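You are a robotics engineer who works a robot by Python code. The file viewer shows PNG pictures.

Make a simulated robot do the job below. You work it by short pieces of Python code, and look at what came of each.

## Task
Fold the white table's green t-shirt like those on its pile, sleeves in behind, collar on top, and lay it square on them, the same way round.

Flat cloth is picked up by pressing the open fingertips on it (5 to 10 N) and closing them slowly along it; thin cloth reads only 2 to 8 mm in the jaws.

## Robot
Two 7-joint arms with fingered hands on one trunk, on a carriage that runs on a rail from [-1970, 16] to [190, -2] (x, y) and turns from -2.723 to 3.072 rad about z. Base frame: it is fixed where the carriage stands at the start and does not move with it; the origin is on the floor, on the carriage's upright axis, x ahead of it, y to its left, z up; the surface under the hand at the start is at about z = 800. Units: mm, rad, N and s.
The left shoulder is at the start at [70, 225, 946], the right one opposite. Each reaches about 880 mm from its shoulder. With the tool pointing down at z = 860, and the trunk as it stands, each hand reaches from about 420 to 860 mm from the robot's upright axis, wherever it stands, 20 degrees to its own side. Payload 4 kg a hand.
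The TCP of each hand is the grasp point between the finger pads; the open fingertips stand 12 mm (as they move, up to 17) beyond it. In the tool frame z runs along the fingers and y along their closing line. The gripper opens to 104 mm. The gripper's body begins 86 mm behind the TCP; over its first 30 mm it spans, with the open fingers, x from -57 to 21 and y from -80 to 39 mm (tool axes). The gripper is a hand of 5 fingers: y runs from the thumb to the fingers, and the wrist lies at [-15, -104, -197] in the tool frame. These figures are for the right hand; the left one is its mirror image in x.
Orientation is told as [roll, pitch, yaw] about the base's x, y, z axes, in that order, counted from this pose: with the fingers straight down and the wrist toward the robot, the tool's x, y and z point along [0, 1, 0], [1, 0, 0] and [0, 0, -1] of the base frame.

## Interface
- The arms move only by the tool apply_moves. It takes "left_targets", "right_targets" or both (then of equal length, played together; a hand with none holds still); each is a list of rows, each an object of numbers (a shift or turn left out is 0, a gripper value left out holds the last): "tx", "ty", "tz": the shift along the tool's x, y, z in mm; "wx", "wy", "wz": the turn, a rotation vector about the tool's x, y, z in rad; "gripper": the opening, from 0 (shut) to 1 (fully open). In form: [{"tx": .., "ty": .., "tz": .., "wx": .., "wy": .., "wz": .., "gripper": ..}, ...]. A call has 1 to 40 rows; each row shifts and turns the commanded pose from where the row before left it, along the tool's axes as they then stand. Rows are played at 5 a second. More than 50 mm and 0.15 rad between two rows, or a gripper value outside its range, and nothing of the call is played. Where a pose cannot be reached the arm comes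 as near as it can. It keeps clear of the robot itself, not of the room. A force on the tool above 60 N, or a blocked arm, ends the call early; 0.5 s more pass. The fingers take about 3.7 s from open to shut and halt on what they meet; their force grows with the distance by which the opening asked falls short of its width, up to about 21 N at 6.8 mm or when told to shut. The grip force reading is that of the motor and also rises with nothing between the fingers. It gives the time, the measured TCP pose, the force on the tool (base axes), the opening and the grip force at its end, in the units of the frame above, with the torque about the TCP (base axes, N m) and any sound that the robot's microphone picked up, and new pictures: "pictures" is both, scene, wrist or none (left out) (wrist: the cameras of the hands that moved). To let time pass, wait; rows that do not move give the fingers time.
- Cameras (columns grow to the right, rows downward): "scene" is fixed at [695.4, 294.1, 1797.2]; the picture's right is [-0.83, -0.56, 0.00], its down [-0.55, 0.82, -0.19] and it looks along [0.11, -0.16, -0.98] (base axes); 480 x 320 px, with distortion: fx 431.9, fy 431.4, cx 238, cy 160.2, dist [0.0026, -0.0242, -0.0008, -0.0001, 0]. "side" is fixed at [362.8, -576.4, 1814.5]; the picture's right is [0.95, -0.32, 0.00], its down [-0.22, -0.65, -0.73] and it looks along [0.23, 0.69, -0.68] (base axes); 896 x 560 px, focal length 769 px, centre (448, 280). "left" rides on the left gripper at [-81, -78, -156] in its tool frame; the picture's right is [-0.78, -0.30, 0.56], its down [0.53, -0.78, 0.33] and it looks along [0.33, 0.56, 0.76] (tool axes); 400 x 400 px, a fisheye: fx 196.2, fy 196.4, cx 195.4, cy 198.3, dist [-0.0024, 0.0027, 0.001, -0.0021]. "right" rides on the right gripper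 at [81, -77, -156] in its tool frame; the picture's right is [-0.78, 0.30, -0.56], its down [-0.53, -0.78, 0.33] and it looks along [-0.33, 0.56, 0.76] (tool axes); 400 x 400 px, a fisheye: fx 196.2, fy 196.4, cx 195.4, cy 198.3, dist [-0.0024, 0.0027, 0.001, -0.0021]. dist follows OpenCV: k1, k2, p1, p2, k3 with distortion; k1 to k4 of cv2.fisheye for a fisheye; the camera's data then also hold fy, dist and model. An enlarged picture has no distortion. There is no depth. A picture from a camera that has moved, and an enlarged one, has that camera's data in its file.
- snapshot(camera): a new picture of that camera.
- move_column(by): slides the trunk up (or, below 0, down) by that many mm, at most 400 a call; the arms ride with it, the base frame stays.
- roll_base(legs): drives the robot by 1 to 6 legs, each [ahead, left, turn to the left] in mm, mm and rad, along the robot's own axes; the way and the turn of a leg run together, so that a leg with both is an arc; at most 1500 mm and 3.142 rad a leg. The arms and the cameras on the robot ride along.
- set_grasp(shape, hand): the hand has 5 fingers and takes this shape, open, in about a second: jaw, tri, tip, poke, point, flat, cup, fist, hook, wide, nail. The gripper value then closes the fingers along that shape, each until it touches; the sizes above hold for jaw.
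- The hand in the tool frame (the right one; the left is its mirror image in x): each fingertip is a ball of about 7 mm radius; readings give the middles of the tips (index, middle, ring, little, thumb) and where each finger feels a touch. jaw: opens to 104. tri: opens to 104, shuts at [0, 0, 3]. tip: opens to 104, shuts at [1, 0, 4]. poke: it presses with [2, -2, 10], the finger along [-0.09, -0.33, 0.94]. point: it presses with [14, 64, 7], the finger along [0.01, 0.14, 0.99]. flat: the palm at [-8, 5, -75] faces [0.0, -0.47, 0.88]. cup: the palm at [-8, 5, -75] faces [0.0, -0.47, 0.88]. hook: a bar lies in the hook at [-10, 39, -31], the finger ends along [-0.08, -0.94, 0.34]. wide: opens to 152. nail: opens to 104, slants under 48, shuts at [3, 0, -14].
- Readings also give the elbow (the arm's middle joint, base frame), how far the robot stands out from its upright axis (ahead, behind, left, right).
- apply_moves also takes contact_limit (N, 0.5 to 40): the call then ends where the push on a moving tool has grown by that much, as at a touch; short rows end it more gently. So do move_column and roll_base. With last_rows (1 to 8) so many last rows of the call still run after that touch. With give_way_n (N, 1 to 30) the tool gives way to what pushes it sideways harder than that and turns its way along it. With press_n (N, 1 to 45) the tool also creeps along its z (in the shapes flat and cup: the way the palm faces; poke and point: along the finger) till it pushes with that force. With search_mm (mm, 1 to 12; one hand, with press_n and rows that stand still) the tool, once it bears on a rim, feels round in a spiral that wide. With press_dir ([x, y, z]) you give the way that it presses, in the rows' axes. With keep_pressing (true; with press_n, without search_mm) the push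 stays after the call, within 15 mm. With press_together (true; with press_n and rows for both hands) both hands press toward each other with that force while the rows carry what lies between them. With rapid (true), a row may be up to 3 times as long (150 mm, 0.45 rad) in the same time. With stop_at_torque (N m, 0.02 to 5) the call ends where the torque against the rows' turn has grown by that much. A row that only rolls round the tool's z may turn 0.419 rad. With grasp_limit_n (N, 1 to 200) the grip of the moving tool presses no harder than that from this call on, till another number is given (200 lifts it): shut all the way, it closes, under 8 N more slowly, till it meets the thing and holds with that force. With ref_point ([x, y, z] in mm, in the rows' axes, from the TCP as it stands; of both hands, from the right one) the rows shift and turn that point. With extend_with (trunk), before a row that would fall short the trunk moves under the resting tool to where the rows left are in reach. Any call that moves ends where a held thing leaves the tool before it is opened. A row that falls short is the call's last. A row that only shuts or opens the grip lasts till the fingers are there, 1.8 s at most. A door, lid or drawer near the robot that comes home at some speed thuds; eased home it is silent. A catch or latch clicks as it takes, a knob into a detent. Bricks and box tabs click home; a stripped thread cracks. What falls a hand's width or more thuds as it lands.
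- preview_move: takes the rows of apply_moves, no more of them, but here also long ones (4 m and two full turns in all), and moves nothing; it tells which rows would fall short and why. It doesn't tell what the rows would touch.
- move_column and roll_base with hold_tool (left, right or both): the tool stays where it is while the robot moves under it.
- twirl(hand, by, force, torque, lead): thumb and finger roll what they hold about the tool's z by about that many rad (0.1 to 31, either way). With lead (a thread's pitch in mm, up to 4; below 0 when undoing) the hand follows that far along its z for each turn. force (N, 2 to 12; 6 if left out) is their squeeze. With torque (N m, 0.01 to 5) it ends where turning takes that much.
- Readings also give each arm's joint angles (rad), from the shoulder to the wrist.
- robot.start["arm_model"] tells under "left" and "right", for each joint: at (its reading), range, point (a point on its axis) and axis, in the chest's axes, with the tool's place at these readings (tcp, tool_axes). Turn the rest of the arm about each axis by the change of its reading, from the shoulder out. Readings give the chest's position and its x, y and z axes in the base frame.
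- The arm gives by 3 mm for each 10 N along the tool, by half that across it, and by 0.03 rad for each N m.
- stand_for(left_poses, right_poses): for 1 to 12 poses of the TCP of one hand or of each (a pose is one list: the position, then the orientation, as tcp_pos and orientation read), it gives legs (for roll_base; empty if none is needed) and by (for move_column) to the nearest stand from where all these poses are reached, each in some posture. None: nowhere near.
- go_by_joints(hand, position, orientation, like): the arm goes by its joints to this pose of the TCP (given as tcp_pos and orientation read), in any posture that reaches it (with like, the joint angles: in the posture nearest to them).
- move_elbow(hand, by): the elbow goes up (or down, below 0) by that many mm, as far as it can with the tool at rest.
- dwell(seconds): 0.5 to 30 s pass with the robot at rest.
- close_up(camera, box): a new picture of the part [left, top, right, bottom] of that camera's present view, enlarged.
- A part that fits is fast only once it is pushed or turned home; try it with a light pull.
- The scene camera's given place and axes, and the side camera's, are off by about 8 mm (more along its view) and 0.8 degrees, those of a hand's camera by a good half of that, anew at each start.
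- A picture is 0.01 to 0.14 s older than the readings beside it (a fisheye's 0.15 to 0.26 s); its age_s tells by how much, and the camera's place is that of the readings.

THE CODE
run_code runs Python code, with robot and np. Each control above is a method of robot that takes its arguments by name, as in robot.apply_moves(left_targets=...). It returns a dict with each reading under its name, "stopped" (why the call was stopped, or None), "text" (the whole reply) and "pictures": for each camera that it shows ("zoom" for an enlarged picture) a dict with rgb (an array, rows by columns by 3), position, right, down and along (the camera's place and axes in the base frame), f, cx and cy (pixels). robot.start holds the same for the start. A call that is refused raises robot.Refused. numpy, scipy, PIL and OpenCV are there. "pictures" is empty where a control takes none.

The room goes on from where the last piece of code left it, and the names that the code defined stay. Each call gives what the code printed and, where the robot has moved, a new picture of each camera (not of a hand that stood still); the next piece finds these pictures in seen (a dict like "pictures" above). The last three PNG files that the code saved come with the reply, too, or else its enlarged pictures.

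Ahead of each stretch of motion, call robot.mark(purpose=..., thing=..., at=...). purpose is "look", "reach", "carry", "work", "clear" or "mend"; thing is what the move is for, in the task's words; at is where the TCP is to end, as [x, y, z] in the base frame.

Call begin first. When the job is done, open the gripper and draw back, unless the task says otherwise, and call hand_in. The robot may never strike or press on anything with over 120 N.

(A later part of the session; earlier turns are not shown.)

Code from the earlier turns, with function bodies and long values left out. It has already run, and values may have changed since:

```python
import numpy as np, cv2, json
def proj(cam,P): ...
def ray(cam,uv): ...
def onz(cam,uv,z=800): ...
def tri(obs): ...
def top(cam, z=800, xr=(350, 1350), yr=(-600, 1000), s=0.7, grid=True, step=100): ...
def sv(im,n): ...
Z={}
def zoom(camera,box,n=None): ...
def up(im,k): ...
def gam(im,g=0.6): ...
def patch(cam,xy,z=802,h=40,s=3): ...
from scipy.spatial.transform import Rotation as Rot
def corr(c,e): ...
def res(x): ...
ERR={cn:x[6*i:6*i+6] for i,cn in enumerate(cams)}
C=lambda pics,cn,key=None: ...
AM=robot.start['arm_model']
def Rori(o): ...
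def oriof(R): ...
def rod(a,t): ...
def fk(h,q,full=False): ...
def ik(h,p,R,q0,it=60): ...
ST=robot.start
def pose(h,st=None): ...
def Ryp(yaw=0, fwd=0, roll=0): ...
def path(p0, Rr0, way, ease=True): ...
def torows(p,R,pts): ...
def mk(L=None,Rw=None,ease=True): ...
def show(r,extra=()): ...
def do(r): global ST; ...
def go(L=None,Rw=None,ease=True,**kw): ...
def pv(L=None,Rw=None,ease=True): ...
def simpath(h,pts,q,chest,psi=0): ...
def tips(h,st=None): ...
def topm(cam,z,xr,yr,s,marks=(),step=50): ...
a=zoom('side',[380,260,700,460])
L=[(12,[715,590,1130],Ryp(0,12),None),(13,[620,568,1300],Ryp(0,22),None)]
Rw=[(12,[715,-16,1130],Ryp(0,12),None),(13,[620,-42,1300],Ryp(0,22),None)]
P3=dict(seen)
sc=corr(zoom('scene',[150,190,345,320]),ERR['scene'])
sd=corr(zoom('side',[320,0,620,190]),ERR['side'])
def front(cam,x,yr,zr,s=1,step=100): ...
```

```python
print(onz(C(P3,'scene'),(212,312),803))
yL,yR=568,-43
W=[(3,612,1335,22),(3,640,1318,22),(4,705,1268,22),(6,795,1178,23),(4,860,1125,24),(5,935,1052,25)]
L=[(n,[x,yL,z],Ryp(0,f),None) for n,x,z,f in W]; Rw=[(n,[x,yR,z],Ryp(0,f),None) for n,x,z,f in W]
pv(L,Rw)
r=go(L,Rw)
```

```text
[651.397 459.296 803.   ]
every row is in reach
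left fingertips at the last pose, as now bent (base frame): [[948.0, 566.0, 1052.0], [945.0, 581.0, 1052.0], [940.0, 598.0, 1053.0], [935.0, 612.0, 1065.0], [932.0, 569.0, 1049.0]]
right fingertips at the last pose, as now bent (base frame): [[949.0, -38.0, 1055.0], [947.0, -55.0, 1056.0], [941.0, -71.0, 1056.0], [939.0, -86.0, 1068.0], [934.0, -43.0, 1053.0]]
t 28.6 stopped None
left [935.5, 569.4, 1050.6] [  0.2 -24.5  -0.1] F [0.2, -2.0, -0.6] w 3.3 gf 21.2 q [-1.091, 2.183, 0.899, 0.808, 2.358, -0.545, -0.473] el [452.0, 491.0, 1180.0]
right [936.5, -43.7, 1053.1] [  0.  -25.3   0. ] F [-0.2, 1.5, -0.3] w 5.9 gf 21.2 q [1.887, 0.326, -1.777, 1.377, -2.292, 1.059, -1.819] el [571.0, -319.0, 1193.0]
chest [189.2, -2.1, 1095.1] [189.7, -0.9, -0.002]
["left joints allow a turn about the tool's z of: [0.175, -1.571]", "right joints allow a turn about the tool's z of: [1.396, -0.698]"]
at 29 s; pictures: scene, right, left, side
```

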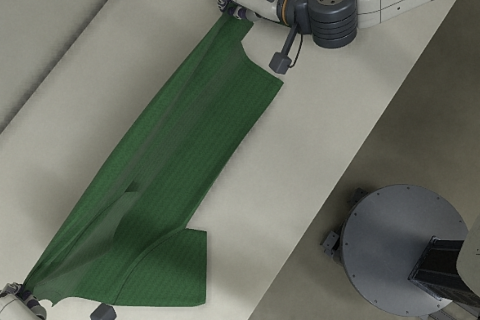

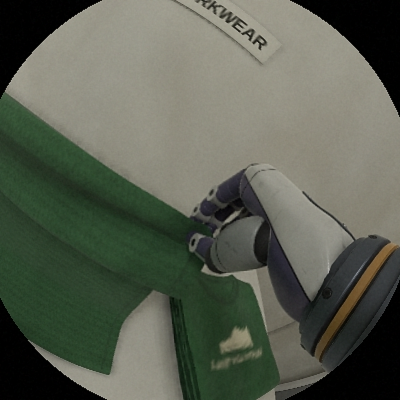

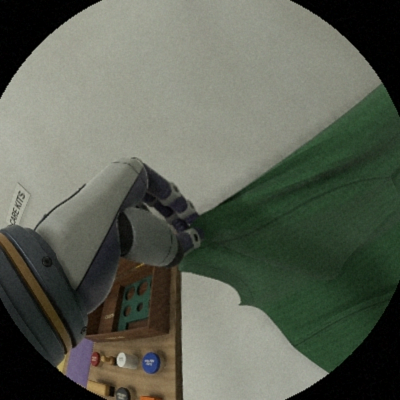

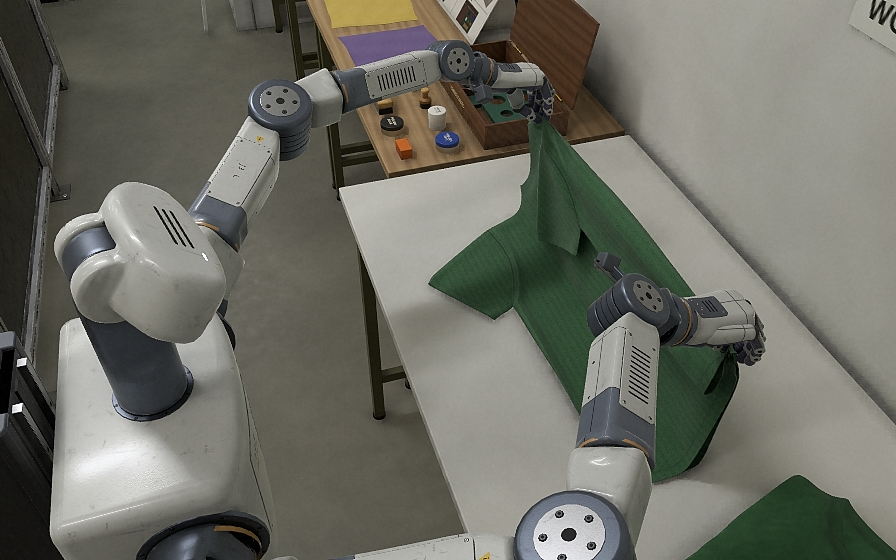

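```python
P4=dict(seen)
sv(gam(top(C(P4,'scene'),804,(560,1060),(-150,700),1.3,step=50)),'a')
zp=corr(zoom('right',[160,265,295,400]),ERR['right']); Z['rp4']=zp
sv(gam(np.hstack([top(zp,850,(700,1200),(-550,-100),1.5,step=50),top(Z['rp1'],850,(700,1200),(-550,-100),1.5,step=50)])),'b')
sd=corr(zoom('side',[420,100,780,325]),ERR['side']); sv(gam(sd['rgb']),'c')
```

```text
at 30 s; pictures: a.png, b.png, c.png
```

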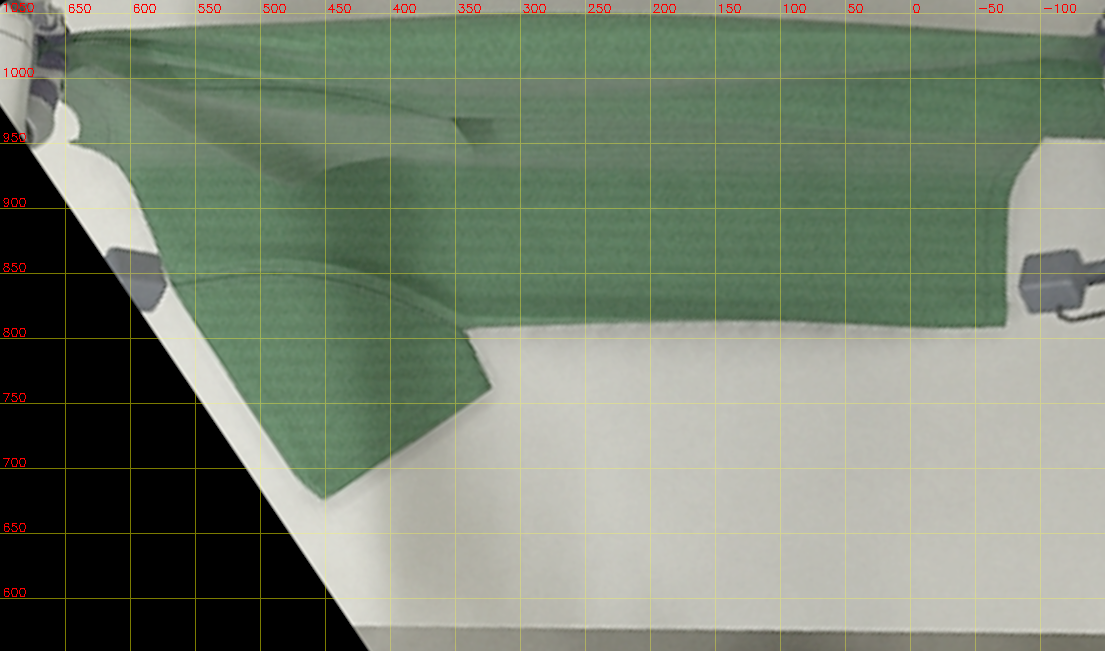

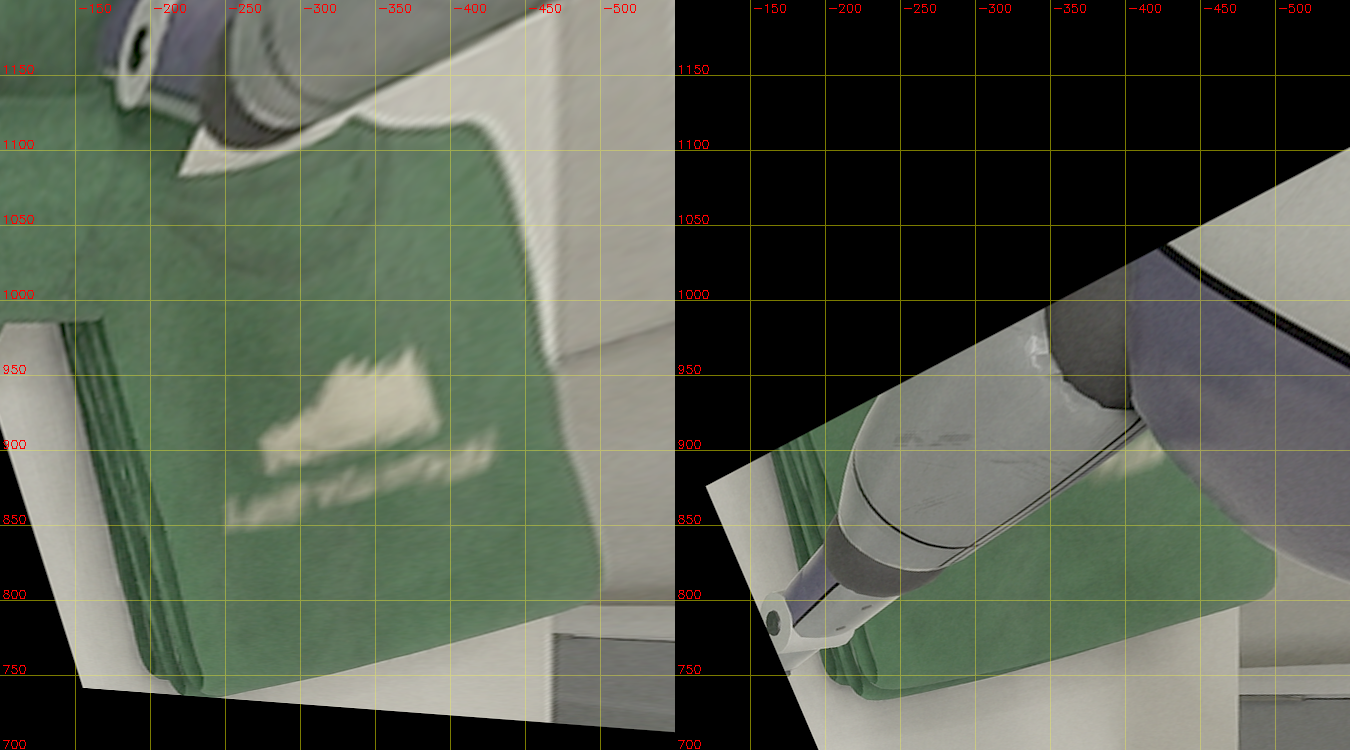

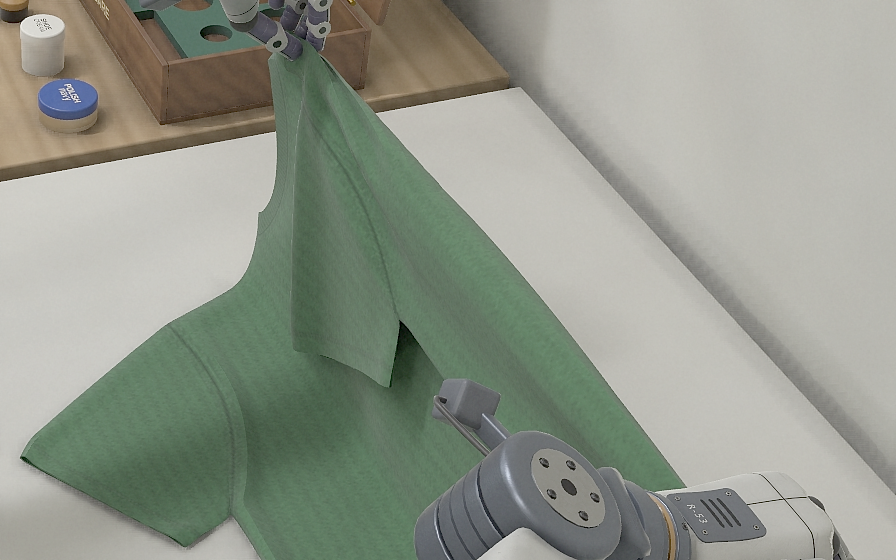

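```python
print('near sleeve tip',tri([(sd,(295,350)),(C(P4,'scene'),proj(C(P4,'scene'),[913,466,804]))]))
robot.mark(purpose='work',thing='green t-shirt: lay the front over the folded sides',at=[665,-43,824])
yL,yR=568.5,-43.5
W=[(4,926,1000,25),(4,880,968,26),(4,825,936,28)]
L=[(n,[x,yL,z],Ryp(0,f),None) for n,x,z,f in W]; Rw=[(n,[x,yR,z],Ryp(0,f),None) for n,x,z,f in W]
r=go(L,Rw)
sd=corr(zoom('side',[400,120,760,345]),ERR['side']); sv(gam(sd['rgb']),'c')
```

```text
near sleeve tip (array([903.674, 458.757, 846.535]), [np.float64(0.10942095022052069), np.float64(0.1344682392057869)])
t 32.9 stopped None
left [825.9, 568.7, 935.5] [  0.1 -28.4   0. ] F [0.4, -1.7, 0.0] w 3.3 gf 21.2 q [-0.763, 1.792, 0.464, 1.428, 1.998, -0.155, -0.234] el [332.0, 552.0, 1144.0]
right [825.0, -43.5, 936.6] [  0.2 -27.7  -0.4] F [0.1, 1.6, 0.1] w 5.9 gf 21.3 q [1.747, 0.449, -1.876, 1.888, -2.663, 1.309, -1.393] el [568.0, -359.0, 1145.0]
chest [189.2, -1.9, 1095.7] [189.7, -0.9, -0.002]
["left joints allow a turn about the tool's z of: [0.0, 0.0]", "right joints allow a turn about the tool's z of: [5.585, -1.222]"]
at 33 s; pictures: scene, right, left, side, c.png
```

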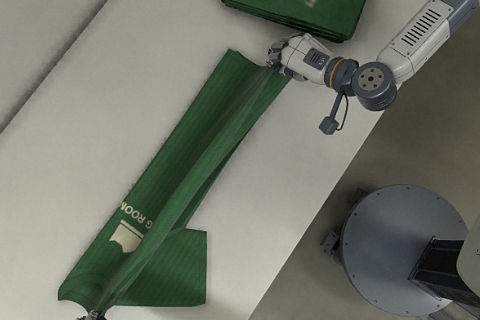

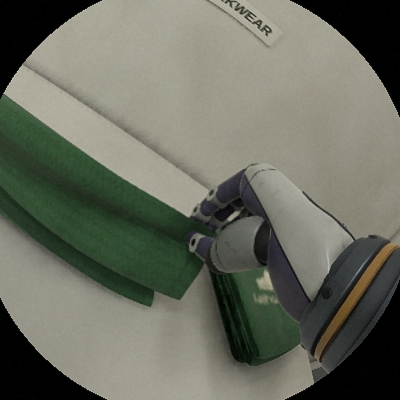

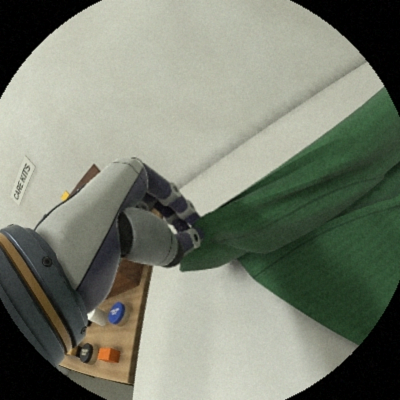

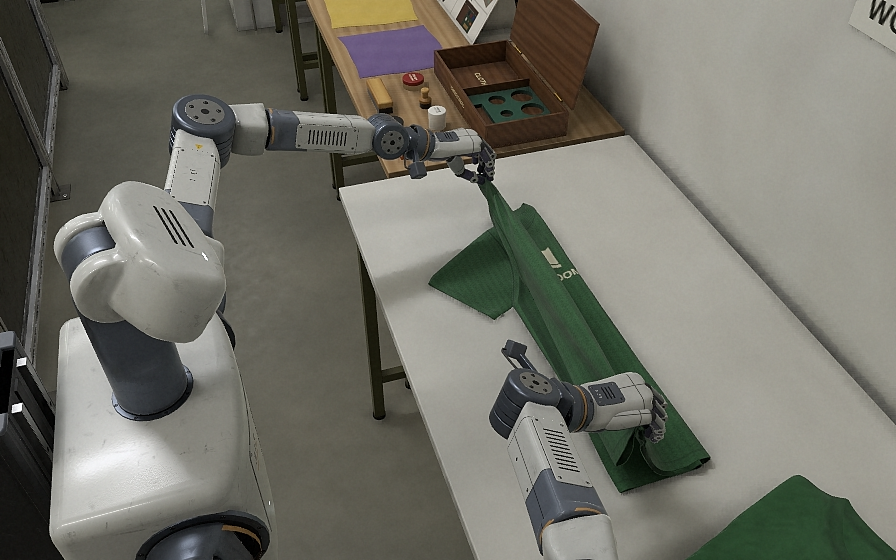

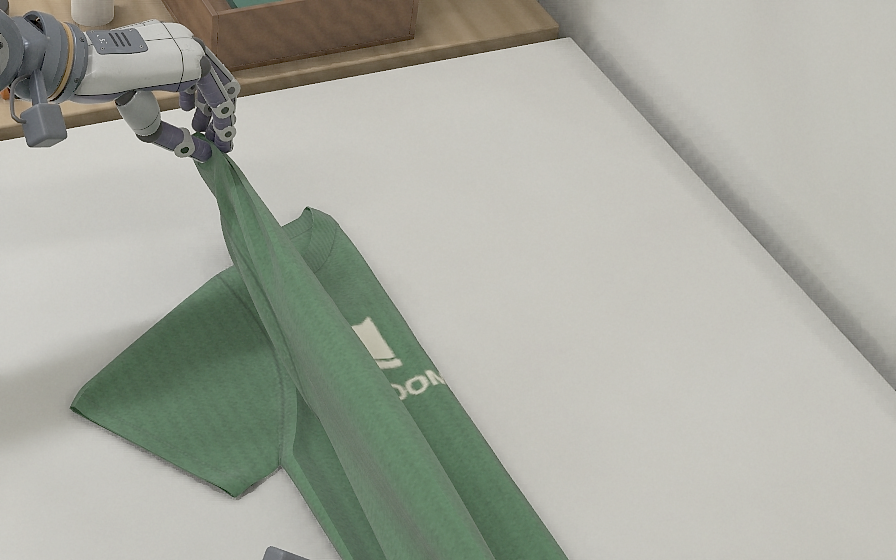

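```python
P5=dict(seen)
sv(gam(top(C(P5,'scene'),810,(560,1060),(-150,700),1.3,step=50)),'a')
W=[(4,768,916,29),(4,715,885,30),(3,685,855,30)]
L=[(n,[x,yL,z],Ryp(0,f),None) for n,x,z,f in W]; Rw=[(n,[x,yR,z],Ryp(0,f),None) for n,x,z,f in W]
pv(L,Rw)
r=go(L,Rw)
s=robot.snapshot(camera='scene')['pictures']
sv(gam(top(C(s,'scene'),810,(560,1060),(-150,700),1.3,step=50)),'b')
```

```text
every row is in reach
left fingertips at the last pose, as now bent (base frame): [[697.0, 564.0, 857.0], [695.0, 579.0, 857.0], [689.0, 596.0, 857.0], [683.0, 610.0, 869.0], [681.0, 567.0, 853.0]]
right fingertips at the last pose, as now bent (base frame): [[697.0, -37.0, 857.0], [696.0, -54.0, 857.0], [690.0, -70.0, 857.0], [686.0, -85.0, 869.0], [683.0, -42.0, 853.0]]
t 36.2 stopped None
left [684.9, 567.6, 855.3] [ -0.1 -29.9   0. ] F [0.4, -1.2, -0.2] w 3.3 gf 21.1 q [-0.56, 1.005, 0.677, 1.777, 1.389, -0.55, -0.295] el [184.0, 517.0, 943.0]
right [685.0, -43.8, 854.0] [  0.1 -30.1  -0.1] F [0.2, 1.3, 0.0] w 5.9 gf 20.9 q [1.724, 0.321, -2.178, 2.265, -2.859, 1.684, -0.937] el [583.0, -321.0, 1136.0]
chest [189.3, -2.1, 1096.5] [189.7, -0.9, -0.002]
["left joints allow a turn about the tool's z of: [2.967, 0.0]", "right joints allow a turn about the tool's z of: [5.411, -0.175]"]
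at 36 s; pictures: scene, right, left, side, a.png, b.png
```

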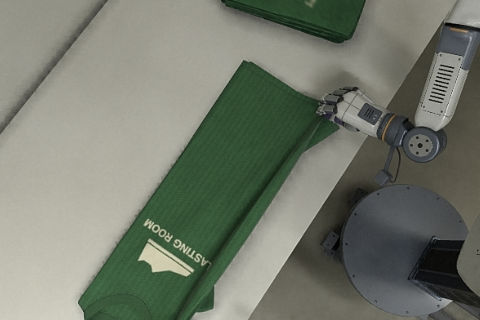

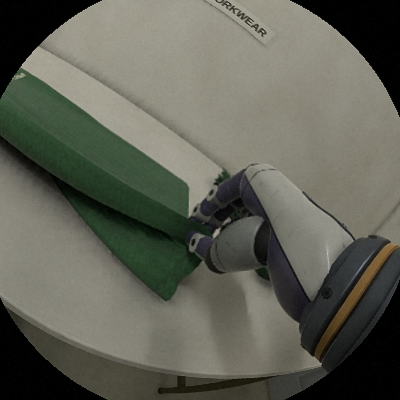

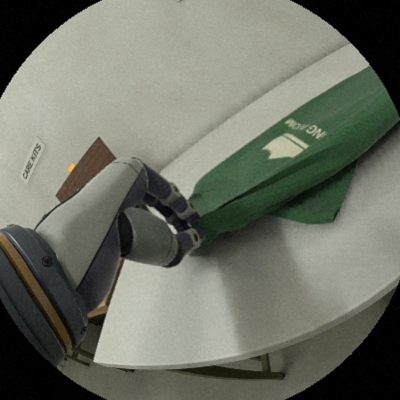

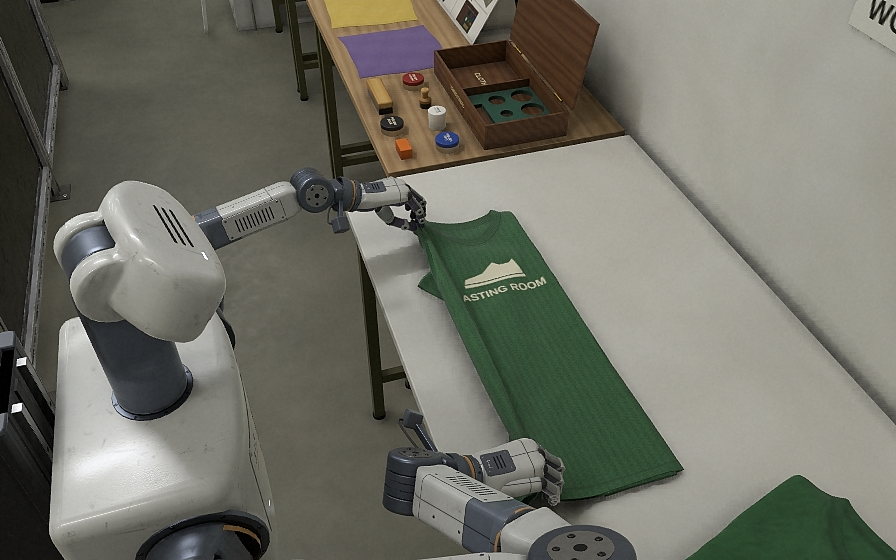

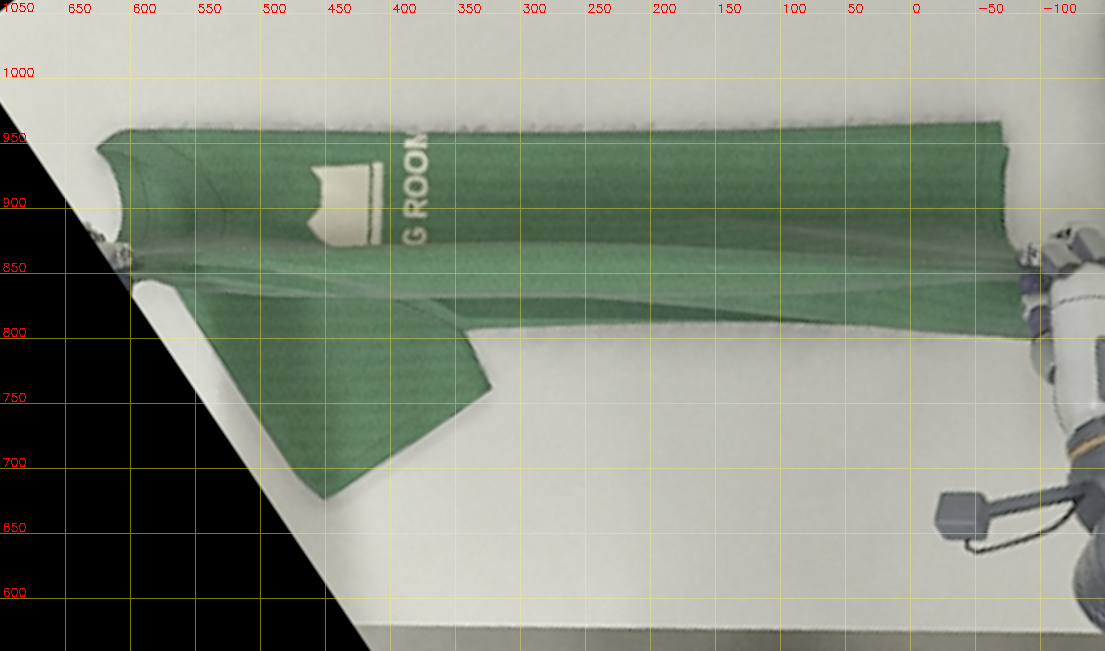

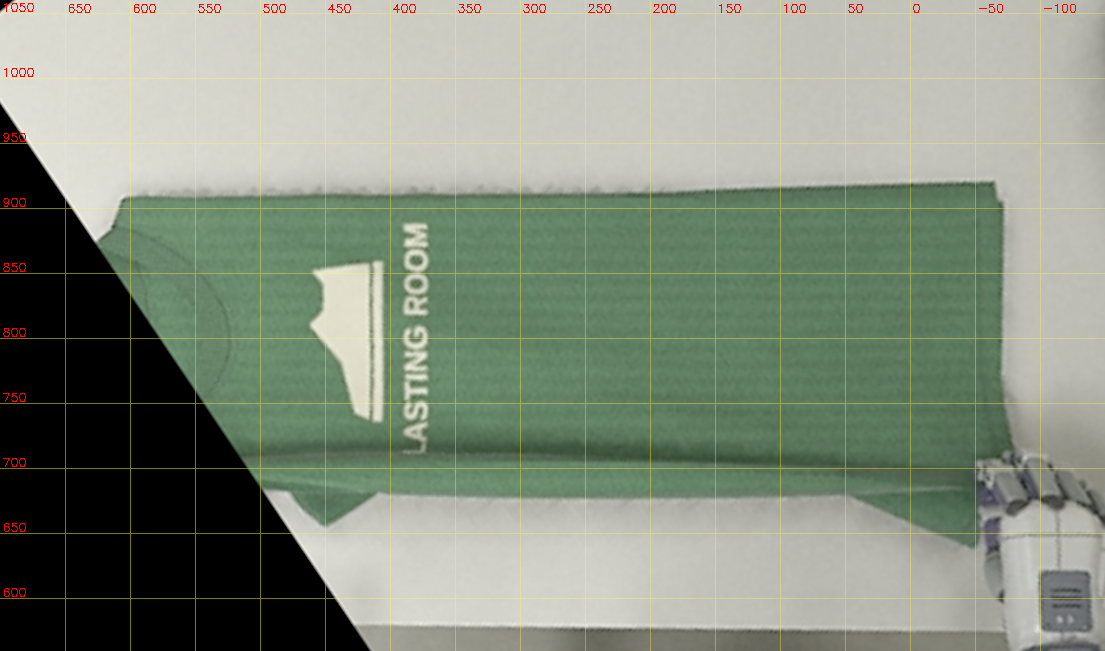

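```python
P6=dict(seen)
a=zoom('right',[40,150,240,350]); b=zoom('left',[170,110,370,310])
sv(gam(np.hstack([up(a['rgb'],1.5),up(b['rgb'],1.5)])),'a')
sv(gam(up(zoom('scene',[240,60,380,160])['rgb'],2)),'b')
for f in (45,60,70):
    print(f); 
    L=[(8,[725,yL,955],Ryp(0,30),None),(4,[690,yL,885],Ryp(0,30),None),(4,[660,yL,865],Ryp(0,30),None),(4,[640,yL,828],Ryp(0,30),None)]
    Rw=[(8,[725,yR,955],Ryp(0,f),None),(4,[690,yR,885],Ryp(0,f),None),(4,[660,yR,865],Ryp(0,f),None),(4,[640,yR,828],Ryp(0,35),None)]
    pv(L,Rw)
```

```text
45
every row is in reach
left fingertips at the last pose, as now bent (base frame): [[652.0, 565.0, 830.0], [650.0, 580.0, 830.0], [644.0, 597.0, 830.0], [638.0, 611.0, 842.0], [636.0, 568.0, 825.0]]
right fingertips at the last pose, as now bent (base frame): [[652.0, -37.0, 832.0], [651.0, -54.0, 832.0], [645.0, -70.0, 832.0], [640.0, -85.0, 844.0], [638.0, -42.0, 827.0]]
60
right hand would fall short: row 10, 11, 12, 13, 14, 15 (row 10: joint 3, 5, 6 at its end (1 is at the shoulder); short by 9.0 mm and 0.0 rad; another posture of the arm reaches the last pose; with extend_with the robot looks for a place from which the rows are in reach)
left fingertips at the last pose, as now bent (base frame): [[652.0, 565.0, 830.0], [650.0, 580.0, 830.0], [644.0, 597.0, 830.0], [638.0, 611.0, 842.0], [636.0, 568.0, 825.0]]
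right fingertips at the last pose, as now bent (base frame): [[652.0, -37.0, 832.0], [651.0, -54.0, 832.0], [645.0, -70.0, 832.0], [640.0, -85.0, 843.0], [638.0, -42.0, 827.0]]
70
right hand would fall short: row 8, 9, 10, 11, 12, 13, 14, 15, 16, 17, 18 (row 8: joint 3, 5, 6 at its end (1 is at the shoulder); short by 3.0 mm and 0.122 rad; another posture of the arm reaches the last pose; with extend_with the robot looks for a place from which the rows are in reach)
left fingertips at the last pose, as now bent (base frame): [[652.0, 565.0, 830.0], [650.0, 580.0, 830.0], [644.0, 597.0, 830.0], [638.0, 611.0, 842.0], [636.0, 568.0, 825.0]]
right fingertips at the last pose, as now bent (base frame): [[652.0, -37.0, 832.0], [651.0, -54.0, 832.0], [645.0, -70.0, 832.0], [640.0, -85.0, 843.0], [638.0, -42.0, 827.0]]
at 36 s; pictures: scene, side, a.png, b.png
```

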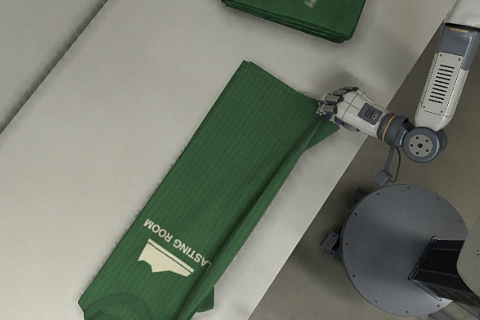

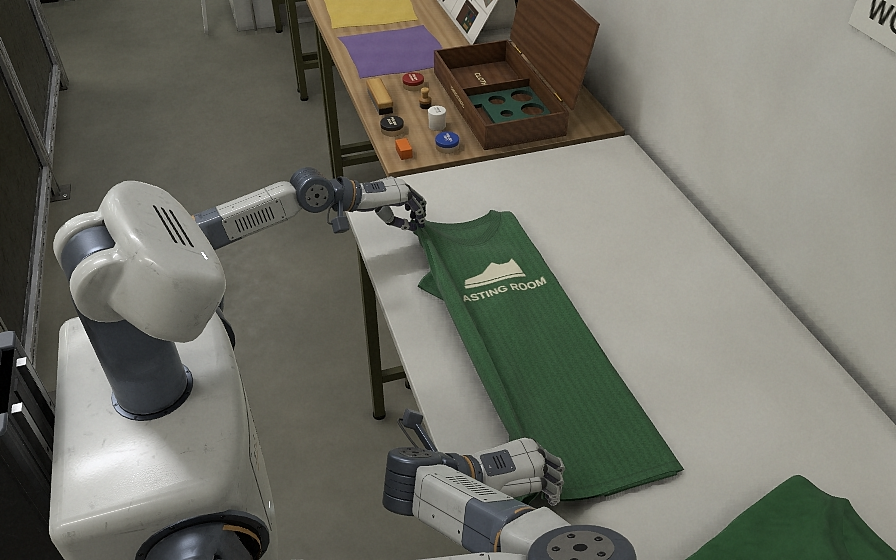

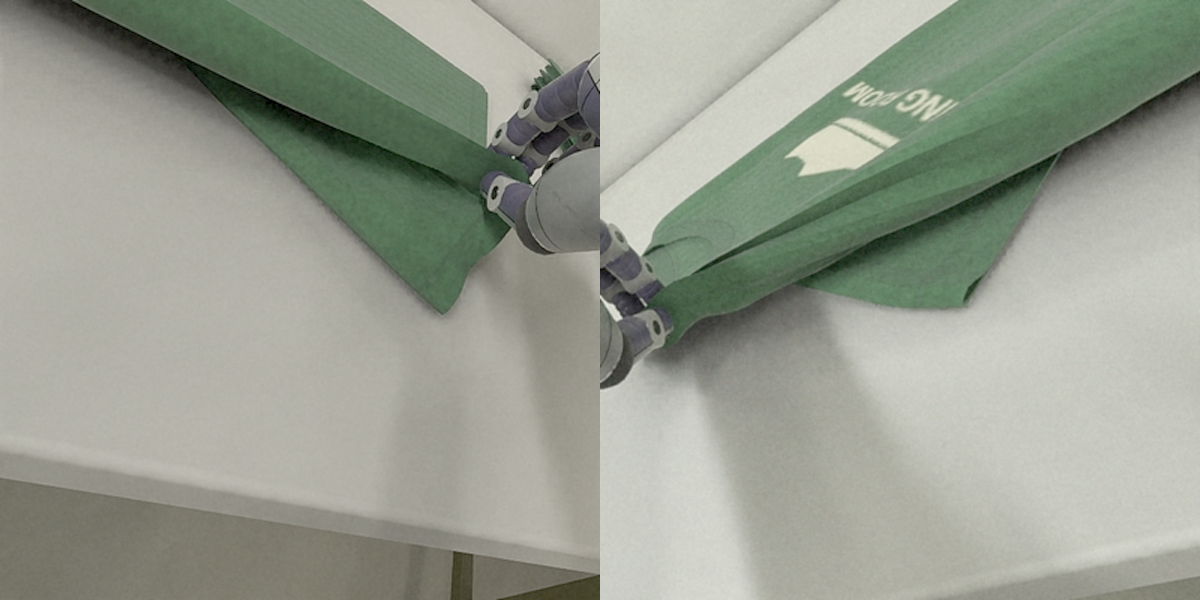

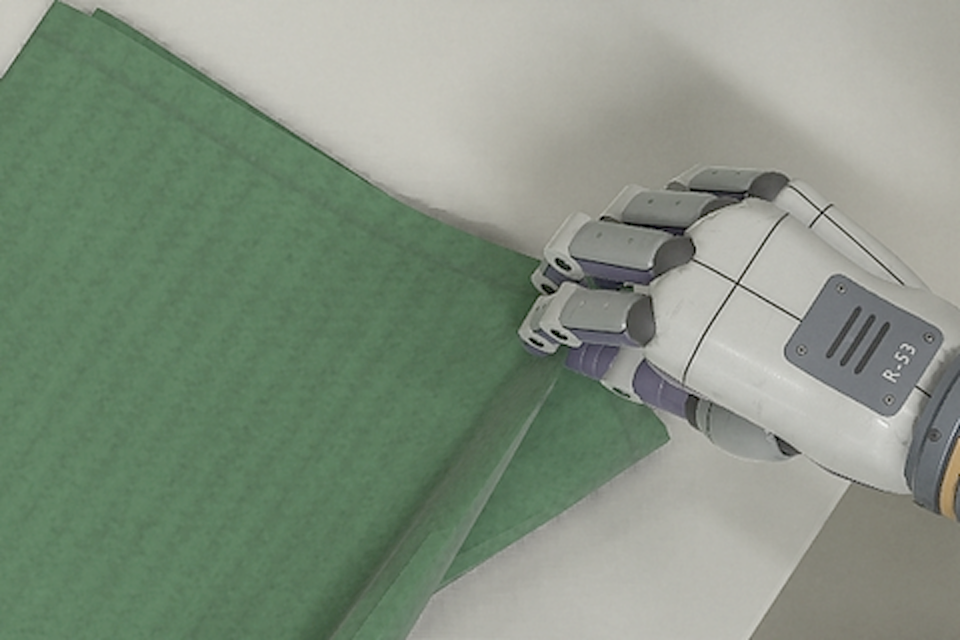

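```python
for nm,Pk,box in (('P3',P3,(460,230,560,340)),('P4',P4,(680,310,780,420)),('P5',P5,(595,390,695,500))):
    pass
ims=[]
for Pk,box in ((P3,(460,230,560,340)),(P4,(680,310,780,420)),(P5,(595,390,695,500))):
    ims.append(gam(up(Pk['side']['rgb'][box[1]:box[3],box[0]:box[2]],4)))
ims2=[gam(up(Pk['right']['rgb'][220:330,140:240],4)) for Pk in (P3,P4,P5)]
sv(np.vstack([np.hstack(ims),np.hstack(ims2)]),'a')
```

```text
at 36 s; pictures: a.png
```

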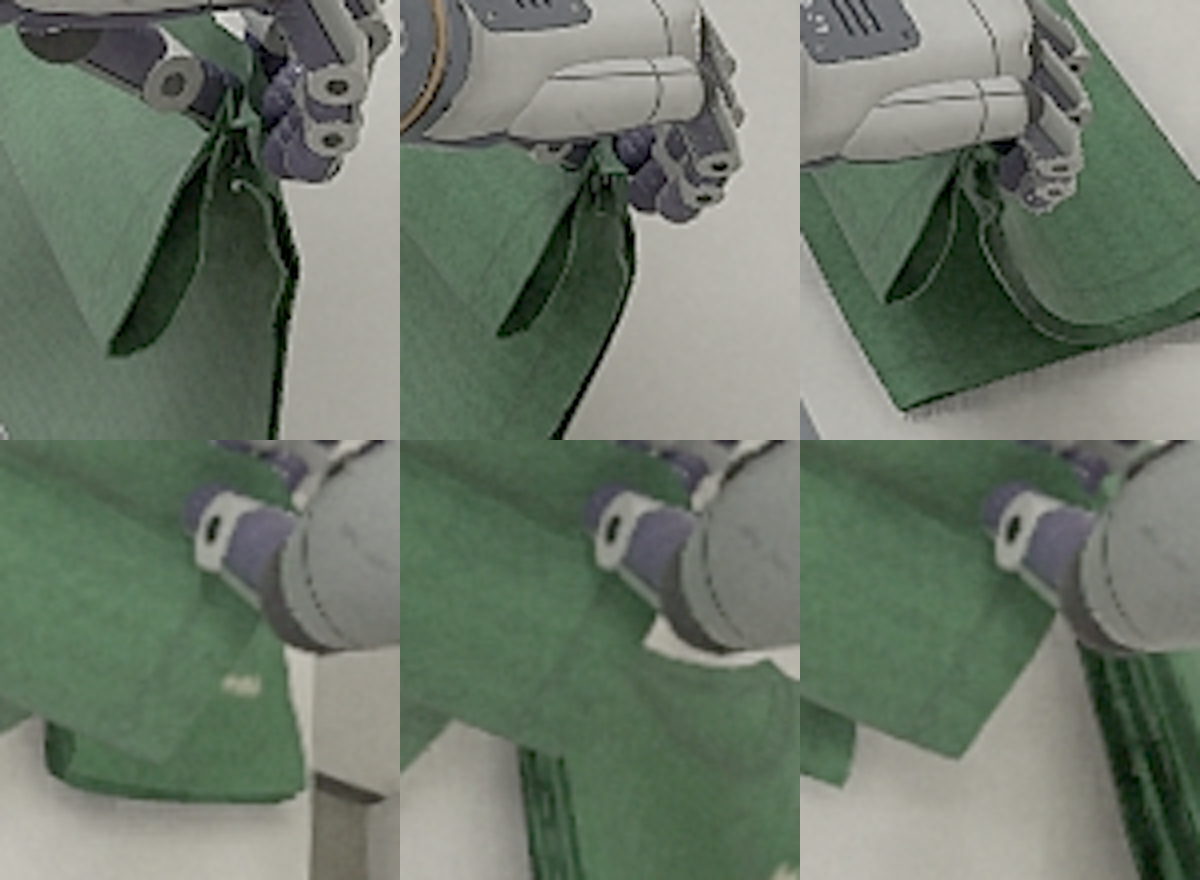

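```python
for Pk,s_,r_,tcp in ((P3,(460+110/4,230+355/4),(140+168/4,220+322/4),(619.4,-43.1,1300)),(P4,(680+100/4,310+338/4),(140+165/4,220+320/4),(936.5,-43.7,1053.1)),(P5,(595+88/4,390+303/4),(140+161/4,220+319/4),(825,-43.5,936.6))):
    p,e=tri([(C(Pk,'side'),s_),(C(Pk,'right'),r_)]); print(p-tcp,e)
# postures for the right arm at high pitch
ch=np.array(ST['chest position']); rng=np.random.default_rng(0)
def sols(h,p,R,ch,psi=0,n=40):
    Rc=Rot.from_euler('z',psi,degrees=True).as_matrix(); out=[]; rg=AM[h]['rg']
    for i in range(n):
        q,e=ik(h,Rc.T@(np.array(p)-ch),Rc.T@R,rng.uniform(rg[:,0],rg[:,1]))
        if e<2e-3: out.append((min((q-rg[:,0]).min(),(rg[:,1]-q).min()),q,Rc@fk(h,q,True)[3][3]+ch))
    return sorted(out,key=lambda a:-a[0])
for p,f in (([690,-43,885],60),([660,-43,865],60),([640,-43,828],35)):
    print(p,f)
    for m,q,el in sols('right',p,Ryp(0,f),ch)[:8]: print('  ',round(m,2),q.round(2),el.round())
```

```text
[-40.985 -28.072 -51.385] [np.float64(1.5625810962421247), np.float64(1.563133536303677)]
[-36.214 -27.958 -54.681] [np.float64(2.3256518226859852), np.float64(2.3258148575659523)]
[-34.484 -26.041 -57.19 ] [np.float64(1.6782344041276658), np.float64(1.6787913259493161)]
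[690, -43, 885] 60
code6:32: RuntimeWarning: divide by zero encountered in scalar divide
  dq*=min(1,0.4/np.abs(dq).max()); q=np.clip(q+dq,rg[:,0]+0.03,rg[:,1]-0.03)
   0.32 [ 0.35  0.43 -1.12  2.2  -1.07 -1.28  1.25] [ 375. -351.  801.]
   0.32 [ 0.4   0.45 -1.18  2.2   2.09  1.32 -1.87] [ 389. -358.  810.]
   0.32 [ 0.07  0.25 -0.85  2.2   2.    0.98 -2.06] [ 297. -298.  765.]
   0.3 [ 0.9   0.51 -1.67  2.2  -0.85 -1.71  1.55] [ 497. -377.  904.]
   0.23 [-0.27 -0.17 -0.51  2.2   2.02  0.46 -2.42] [ 189. -160.  770.]
   0.04 [-0.36 -0.36 -0.41  2.2  -0.91 -0.26  0.38] [164. -99. 796.]
   0.04 [-0.36 -0.36 -0.41  2.2  -0.91 -0.26  0.38] [164. -99. 796.]
   0.03 [-0.37 -0.37 -0.41  2.2  -0.9  -0.26  0.37] [164. -98. 796.]
[660, -43, 865] 60
   0.3 [ 0.51  0.51 -1.42  2.21 -1.09 -1.51  1.39] [ 413. -375.  831.]
   0.3 [ 0.36  0.48 -1.27  2.21 -1.14 -1.38  1.33] [ 375. -366.  808.]
   0.3 [-0.09  0.22 -0.82  2.21  1.85  0.89 -2.01] [ 242. -287.  762.]
   0.3 [ 0.21  0.42 -1.11  2.21  1.95  1.23 -1.88] [ 333. -349.  787.]
   0.3 [ 0.02  0.31 -0.92  2.21  1.89  1.02 -1.96] [ 277. -316.  768.]
   0.18 [ 0.92  0.49 -1.82  2.21 -0.9  -1.83  1.6 ] [ 503. -370.  906.]
   0.16 [ 0.94  0.49 -1.84  2.21 -0.89 -1.84  1.61] [ 507. -369.  911.]
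   0.1 [ 1.03  0.46 -1.93  2.21  2.31  1.91 -1.47] [ 524. -361.  930.]
[640, -43, 828] 35
   0.19 [-0.04  0.14 -0.79  2.33 -0.77 -1.24  0.7 ] [ 261. -259.  757.]
   0.19 [ 0.36  0.41 -1.14  2.33 -0.65 -1.56  1.07] [ 379. -345.  800.]
   0.19 [ 0.5   0.46 -1.27  2.33 -0.6  -1.65  1.19] [ 415. -360.  824.]
   0.19 [ 0.67  0.49 -1.42  2.33 -0.52 -1.73  1.33] [ 453. -370.  856.]
   0.19 [ 0.05  0.22 -0.87  2.33  2.39  1.33 -2.35] [ 290. -286.  763.]
   0.19 [-0.29 -0.18 -0.59  2.33  2.38  0.94 -2.79] [ 180. -157.  773.]
   0.19 [-0.28 -0.16 -0.6   2.33  2.38  0.96 -2.77] [ 183. -163.  771.]
   0.13 [-0.35 -0.27 -0.54  2.33 -0.74 -0.86  0.24] [ 163. -127.  786.]
at 36 s; pictures: none, as the robot has not moved
```

```python
def simpath2(h,pts,q,chest,psi=0):
    Rc=Rot.from_euler('z',psi,degrees=True).as_matrix(); out=[]; rg=AM[h]['rg']; q=np.array(q,float)
    for p,R,g in pts:
        pc=Rc.T@(p-np.array(chest)); Rr=Rc.T@R
        q,e=ik(h,pc,Rr,q)
        for k in range(4):
            pp,RR,ax,pt=fk(h,q,True); J=np.vstack([np.cross(ax,pp-pt).T/300,ax.T]); n=np.linalg.svd(J)[2][-1]
            gr=-1/(q-rg[:,0])**2+1/(rg[:,1]-q)**2; st=-np.clip(0.02*(gr@n),-0.04,0.04)
            q,e=ik(h,pc,Rr,np.clip(q+n*st,rg[:,0]+0.03,rg[:,1]-0.03))
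        pt=fk(h,q,True)[3]; out.append((e,q.copy(),Rc@pt[3]+chest,min((q-rg[:,0]).min(),(rg[:,1]-q).min())))
    return out
import warnings; warnings.filterwarnings('ignore')
Rw=[(3,[685,yR,855],Ryp(0,30),None),(4,[715,yR,915],Ryp(0,45),None),(4,[712,yR,970],Ryp(0,60),None),(5,[690,yR,872],Ryp(0,70),None),(3,[655,yR,860],Ryp(0,65),None),(4,[636,yR,826],Ryp(0,40),None)]
p,R=pose('right'); pts=path(p,R,Rw,False)
for dx,psi,dz in ((0,0,0),(0,0,-150),(0,0,100),(-100,0,0),(-150,0,0),(0,-20,0),(0,-30,0),(-100,0,100),(-150,0,-100)):
    o=simpath2('right',pts,ST['right_joint angles'],ch+[dx,0,dz],psi)
    print(dx,psi,dz,'err',max(a[0] for a in o[2:]).round(3),'marg',min(a[3] for a in o[2:]).round(2),o[18][1].round(2),o[18][2].round())
```

```text
0 0 0 err 0.267 marg 0.03 [ 1.91 -0.14 -2.54  2.2  -2.83  1.98 -0.44] [ 581. -168. 1191.]
0 0 -150 err 0.044 marg 0.03 [ 2.4  -0.37 -2.51  2.46 -2.46  1.98 -0.07] [ 482.  -93. 1166.]
0 0 100 err 0.375 marg 0.03 [ 1.62 -0.18 -2.54  1.95 -2.83  1.98 -0.49] [ 592. -155. 1198.]
-100 0 0 err 0.224 marg 0.03 [ 1.82 -0.14 -2.54  1.96 -2.83  1.98 -0.49] [ 488. -167. 1162.]
-150 0 0 err 0.254 marg 0.03 [ 1.81 -0.13 -2.54  1.82 -2.83  1.85 -0.53] [ 439. -172. 1162.]
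0 -20 0 err 0.329 marg 0.03 [ 1.91 -0.37 -2.54  2.13 -2.83  1.98 -0.33] [ 506. -214. 1186.]
0 -30 0 err 0.596 marg 0.03 [ 2.07 -0.37 -2.39  2.14 -2.83  1.67 -0.44] [ 448. -254. 1234.]
-100 0 100 err 0.344 marg 0.03 [ 1.57 -0.18 -2.54  1.73 -2.83  1.98 -0.52] [ 492. -154. 1181.]
-150 0 -100 err 0.154 marg 0.03 [ 2.07 -0.07 -2.54  1.98 -2.83  1.78 -0.52] [ 415. -192. 1143.]
at 36 s; pictures: none, as the robot has not moved
```

```python
def t1(f,yw):
    L=[(4,[715,yL,915],Ryp(0,30),None),(4,[712,yL,970],Ryp(0,30),None),(5,[690,yL,872],Ryp(0,30),None),(3,[655,yL,860],Ryp(0,30),None),(4,[636,yL,826],Ryp(0,30),None)]
    Rw=[(4,[715,yR,915],Ryp(yw/2,40),None),(4,[712,yR,970],Ryp(yw,f-3),None),(5,[690,yR,872],Ryp(yw,f),None),(3,[655,yR,860],Ryp(yw,f),None),(4,[636,yR,826],Ryp(yw/2,40),None)]
    print(f,yw,robot.preview_move(**mk(L,Rw))['text'].split('left fingertips')[0])
for f,yw in ((50,0),(55,0),(50,15),(55,15),(60,15),(55,25),(60,25),(65,25)): t1(f,yw)
```

```text
50 0 right hand would fall short: row 15 (row 15: joint 3, 5, 6 at its end (1 is at the shoulder); short by 8.0 mm and 0.0 rad; another posture of the arm reaches the last pose; with extend_with the robot looks for a place from which the rows are in reach)

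55 0 right hand would fall short: row 12, 13, 14, 15 (row 12: joint 3, 5, 6 at its end (1 is at the shoulder); short by 9.0 mm and 0.0 rad; another posture of the arm reaches the last pose; with extend_with the robot looks for a place from which the rows are in reach)

50 15 right hand would fall short: row 6, 7, 8, 10, 11, 12 (row 6: joint 3, 5 at its end (1 is at the shoulder); short by 18.0 mm and 0.052 rad; another posture of the arm reaches the last pose; with extend_with the robot looks for a place from which the rows are in reach)

55 15 right hand would fall short: row 5, 6, 7, 8, 10, 11, 12 (row 5: joint 3, 5 at its end (1 is at the shoulder); short by 7.0 mm and 0.035 rad; another posture of the arm reaches the last pose; with extend_with the robot looks for a place from which the rows are in reach)

60 15 right hand would fall short: row 5, 6, 7, 8, 10, 11, 12 (row 5: joint 3, 5 at its end (1 is at the shoulder); short by 8.0 mm and 0.052 rad; another posture of the arm reaches the last pose; with extend_with the robot looks for a place from which the rows are in reach)

55 25 right hand would fall short: row 4, 5, 6, 7, 8, 10, 11, 12 (row 4: joint 3, 5 at its end (1 is at the shoulder); short by 15.0 mm and 0.07 rad; another posture of the arm reaches the last pose; with extend_with the robot looks for a place from which the rows are in reach)

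60 25 right hand would fall short: row 4, 5, 6, 7, 8, 10, 11, 12 (row 4: joint 3, 5 at its end (1 is at the shoulder); short by 15.0 mm and 0.07 rad; another posture of the arm reaches the last pose; with extend_with the robot looks for a place from which the rows are in reach)

65 25 right hand would fall short: row 4, 5, 6, 7, 8, 10, 11, 12 (row 4: joint 3, 5 at its end (1 is at the shoulder); short by 15.0 mm and 0.07 rad; another posture of the arm reaches the last pose; with extend_with the robot looks for a place from which the rows are in reach)
at 36 s; pictures: scene, side
```

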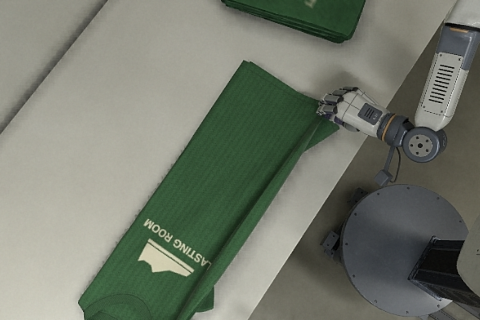

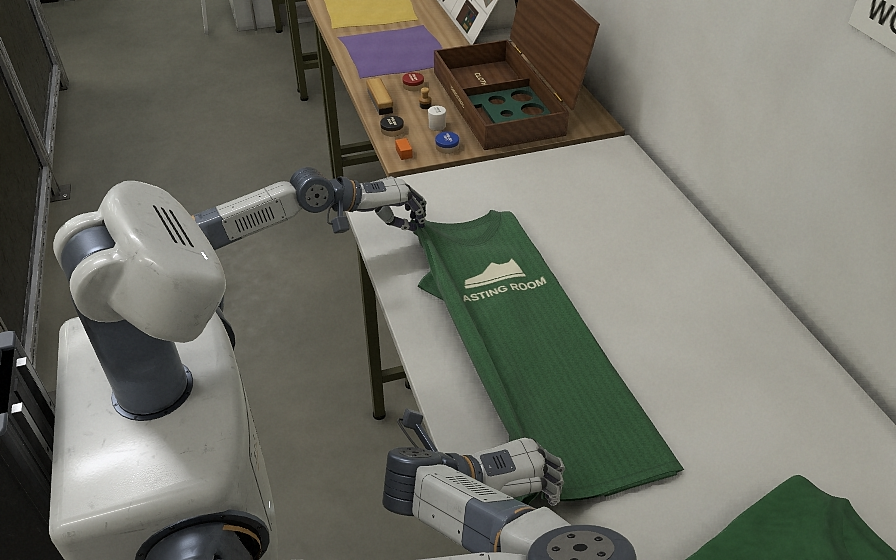

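```python
for dz in (-120,-160,-200,-250):
  for f,yw in ((58,0),(65,0),(62,12)):
    Rw=[(3,[685,yR,855],Ryp(0,30),None),(4,[715,yR,915],Ryp(yw/2,40),None),(4,[712,yR,970],Ryp(yw,f-8),None),(5,[690,yR,872],Ryp(yw,f),None),(3,[655,yR,860],Ryp(yw,f),None),(4,[636,yR,826],Ryp(yw/2,40),None)]
    p,R=pose('right'); o=simpath2('right',path(p,R,Rw,False),ST['right_joint angles'],ch+[0,0,dz])
    print(dz,f,yw,'err',max(a[0] for a in o[2:]).round(3),'marg',min(a[3] for a in o[2:]).round(2),o[18][1].round(2),o[18][2].round())
  L=[(3,[685,yL,855],Ryp(0,30),None),(4,[715,yL,915],Ryp(0,30),None),(4,[712,yL,970],Ryp(0,30),None),(5,[690,yL,872],Ryp(0,30),None),(3,[655,yL,860],Ryp(0,30),None),(4,[636,yL,826],Ryp(0,30),None)]
  p,R=pose('left'); o=simpath2('left',path(p,R,L,False),ST['left_joint angles'],ch+[0,0,dz])
  print('   left',max(a[0] for a in o[2:]).round(3),min(a[3] for a in o[2:]).round(2),o[-1][1].round(2),o[-1][2].round())
```

```text
-120 58 0 err 0.013 marg 0.03 [ 2.32 -0.3  -2.5   2.45 -2.5   1.94 -0.14] [ 505. -114. 1183.]
-120 65 0 err 0.054 marg 0.03 [ 2.33 -0.37 -2.54  2.42 -2.48  1.98 -0.09] [ 498.  -93. 1179.]
-120 62 12 err 0.099 marg 0.03 [ 2.26 -0.17 -2.54  2.48 -2.83  1.98 -0.29] [ 528. -160. 1175.]
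   left 0.001 0.58 [-0.24  0.79  0.95  1.94  1.26 -1.14 -0.32] [215. 475. 752.]
-160 58 0 err 0.039 marg 0.03 [ 2.45 -0.22 -2.42  2.48 -2.48  1.85 -0.23] [ 480. -140. 1181.]
-160 65 0 err 0.04 marg 0.03 [ 2.42 -0.35 -2.49  2.47 -2.46  1.98 -0.1 ] [ 480. -101. 1163.]
-160 62 12 err 0.097 marg 0.03 [ 2.35 -0.15 -2.54  2.48 -2.83  1.93 -0.28] [ 509. -164. 1159.]
   left 0.001 0.57 [-0.2   0.86  0.98  1.94  1.28 -1.21 -0.25] [228. 491. 729.]
-200 58 0 err 0.046 marg 0.03 [ 2.54 -0.09 -2.33  2.48 -2.47  1.78 -0.39] [ 462. -182. 1166.]
-200 65 0 err 0.05 marg 0.03 [ 2.57 -0.27 -2.42  2.48 -2.44  1.87 -0.18] [ 448. -122. 1160.]
-200 62 12 err 0.112 marg 0.03 [ 2.53 -0.14 -2.53  2.48 -2.8   1.76 -0.25] [ 466. -170. 1161.]
   left 0.001 0.58 [-0.16  0.94  1.    1.93  1.29 -1.28 -0.19] [241. 508. 711.]
-250 58 0 err 0.03 marg 0.03 [ 2.59  0.11 -2.2   2.48 -2.46  1.72 -0.63] [ 446. -248. 1130.]
-250 65 0 err 0.042 marg 0.03 [ 2.65 -0.07 -2.31  2.48 -2.47  1.79 -0.41] [ 431. -188. 1138.]
-250 62 12 err 0.108 marg 0.03 [ 2.64  0.09 -2.4   2.48 -2.78  1.58 -0.49] [ 435. -245. 1137.]
   left 0.001 0.62 [-0.08  1.05  0.99  1.89  1.32 -1.35 -0.12] [258. 526. 692.]
at 36 s; pictures: none, as the robot has not moved
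```

```python
robot.mark(purpose='mend',thing='green t-shirt: roll the far fold back to its line and bring the hem corner under',at=[712,-43,972])
L=[(5,[715,yL,915],Ryp(0,30),None),(5,[712,yL,972],Ryp(0,30),None)]
Rw=[(5,[717,yR,915],Ryp(0,40),None),(5,[716,yR,972],Ryp(0,48),None)]
print(robot.preview_move(**mk(L,Rw))['text'].split('left fingertips')[0])
r=go(L,Rw)
s=robot.snapshot(camera='scene')['pictures']
sv(gam(top(C(s,'scene'),810,(560,1060),(-150,700),1.3,step=50)),'b')
sv(gam(zoom('side',[400,180,720,380])['rgb']),'c')
```

```text
every row is in reach

t 38.9 stopped None
left [711.3, 568.4, 972.2] [ -0.1 -29.9   0. ] F [0.4, -1.6, -0.4] w 3.3 gf 21.0 q [-0.483, 1.189, 0.81, 1.782, 1.382, -0.75, -0.098] el [221.0, 544.0, 989.0]
right [715.9, -42.6, 972.2] [ -0.3 -47.9   0.5] F [-0.1, 1.2, -0.1] w 5.9 gf 20.6 q [2.033, 0.243, -2.248, 2.314, -2.857, 1.765, -0.831] el [562.0, -296.0, 1234.1]
chest [189.2, -2.0, 1095.8] [189.7, -0.9, -0.002]
["left joints allow a turn about the tool's z of: [2.793, -2.967]", "right joints allow a turn about the tool's z of: [5.236, -0.175]"]
at 39 s; pictures: scene, right, left, side, b.png, c.png
```

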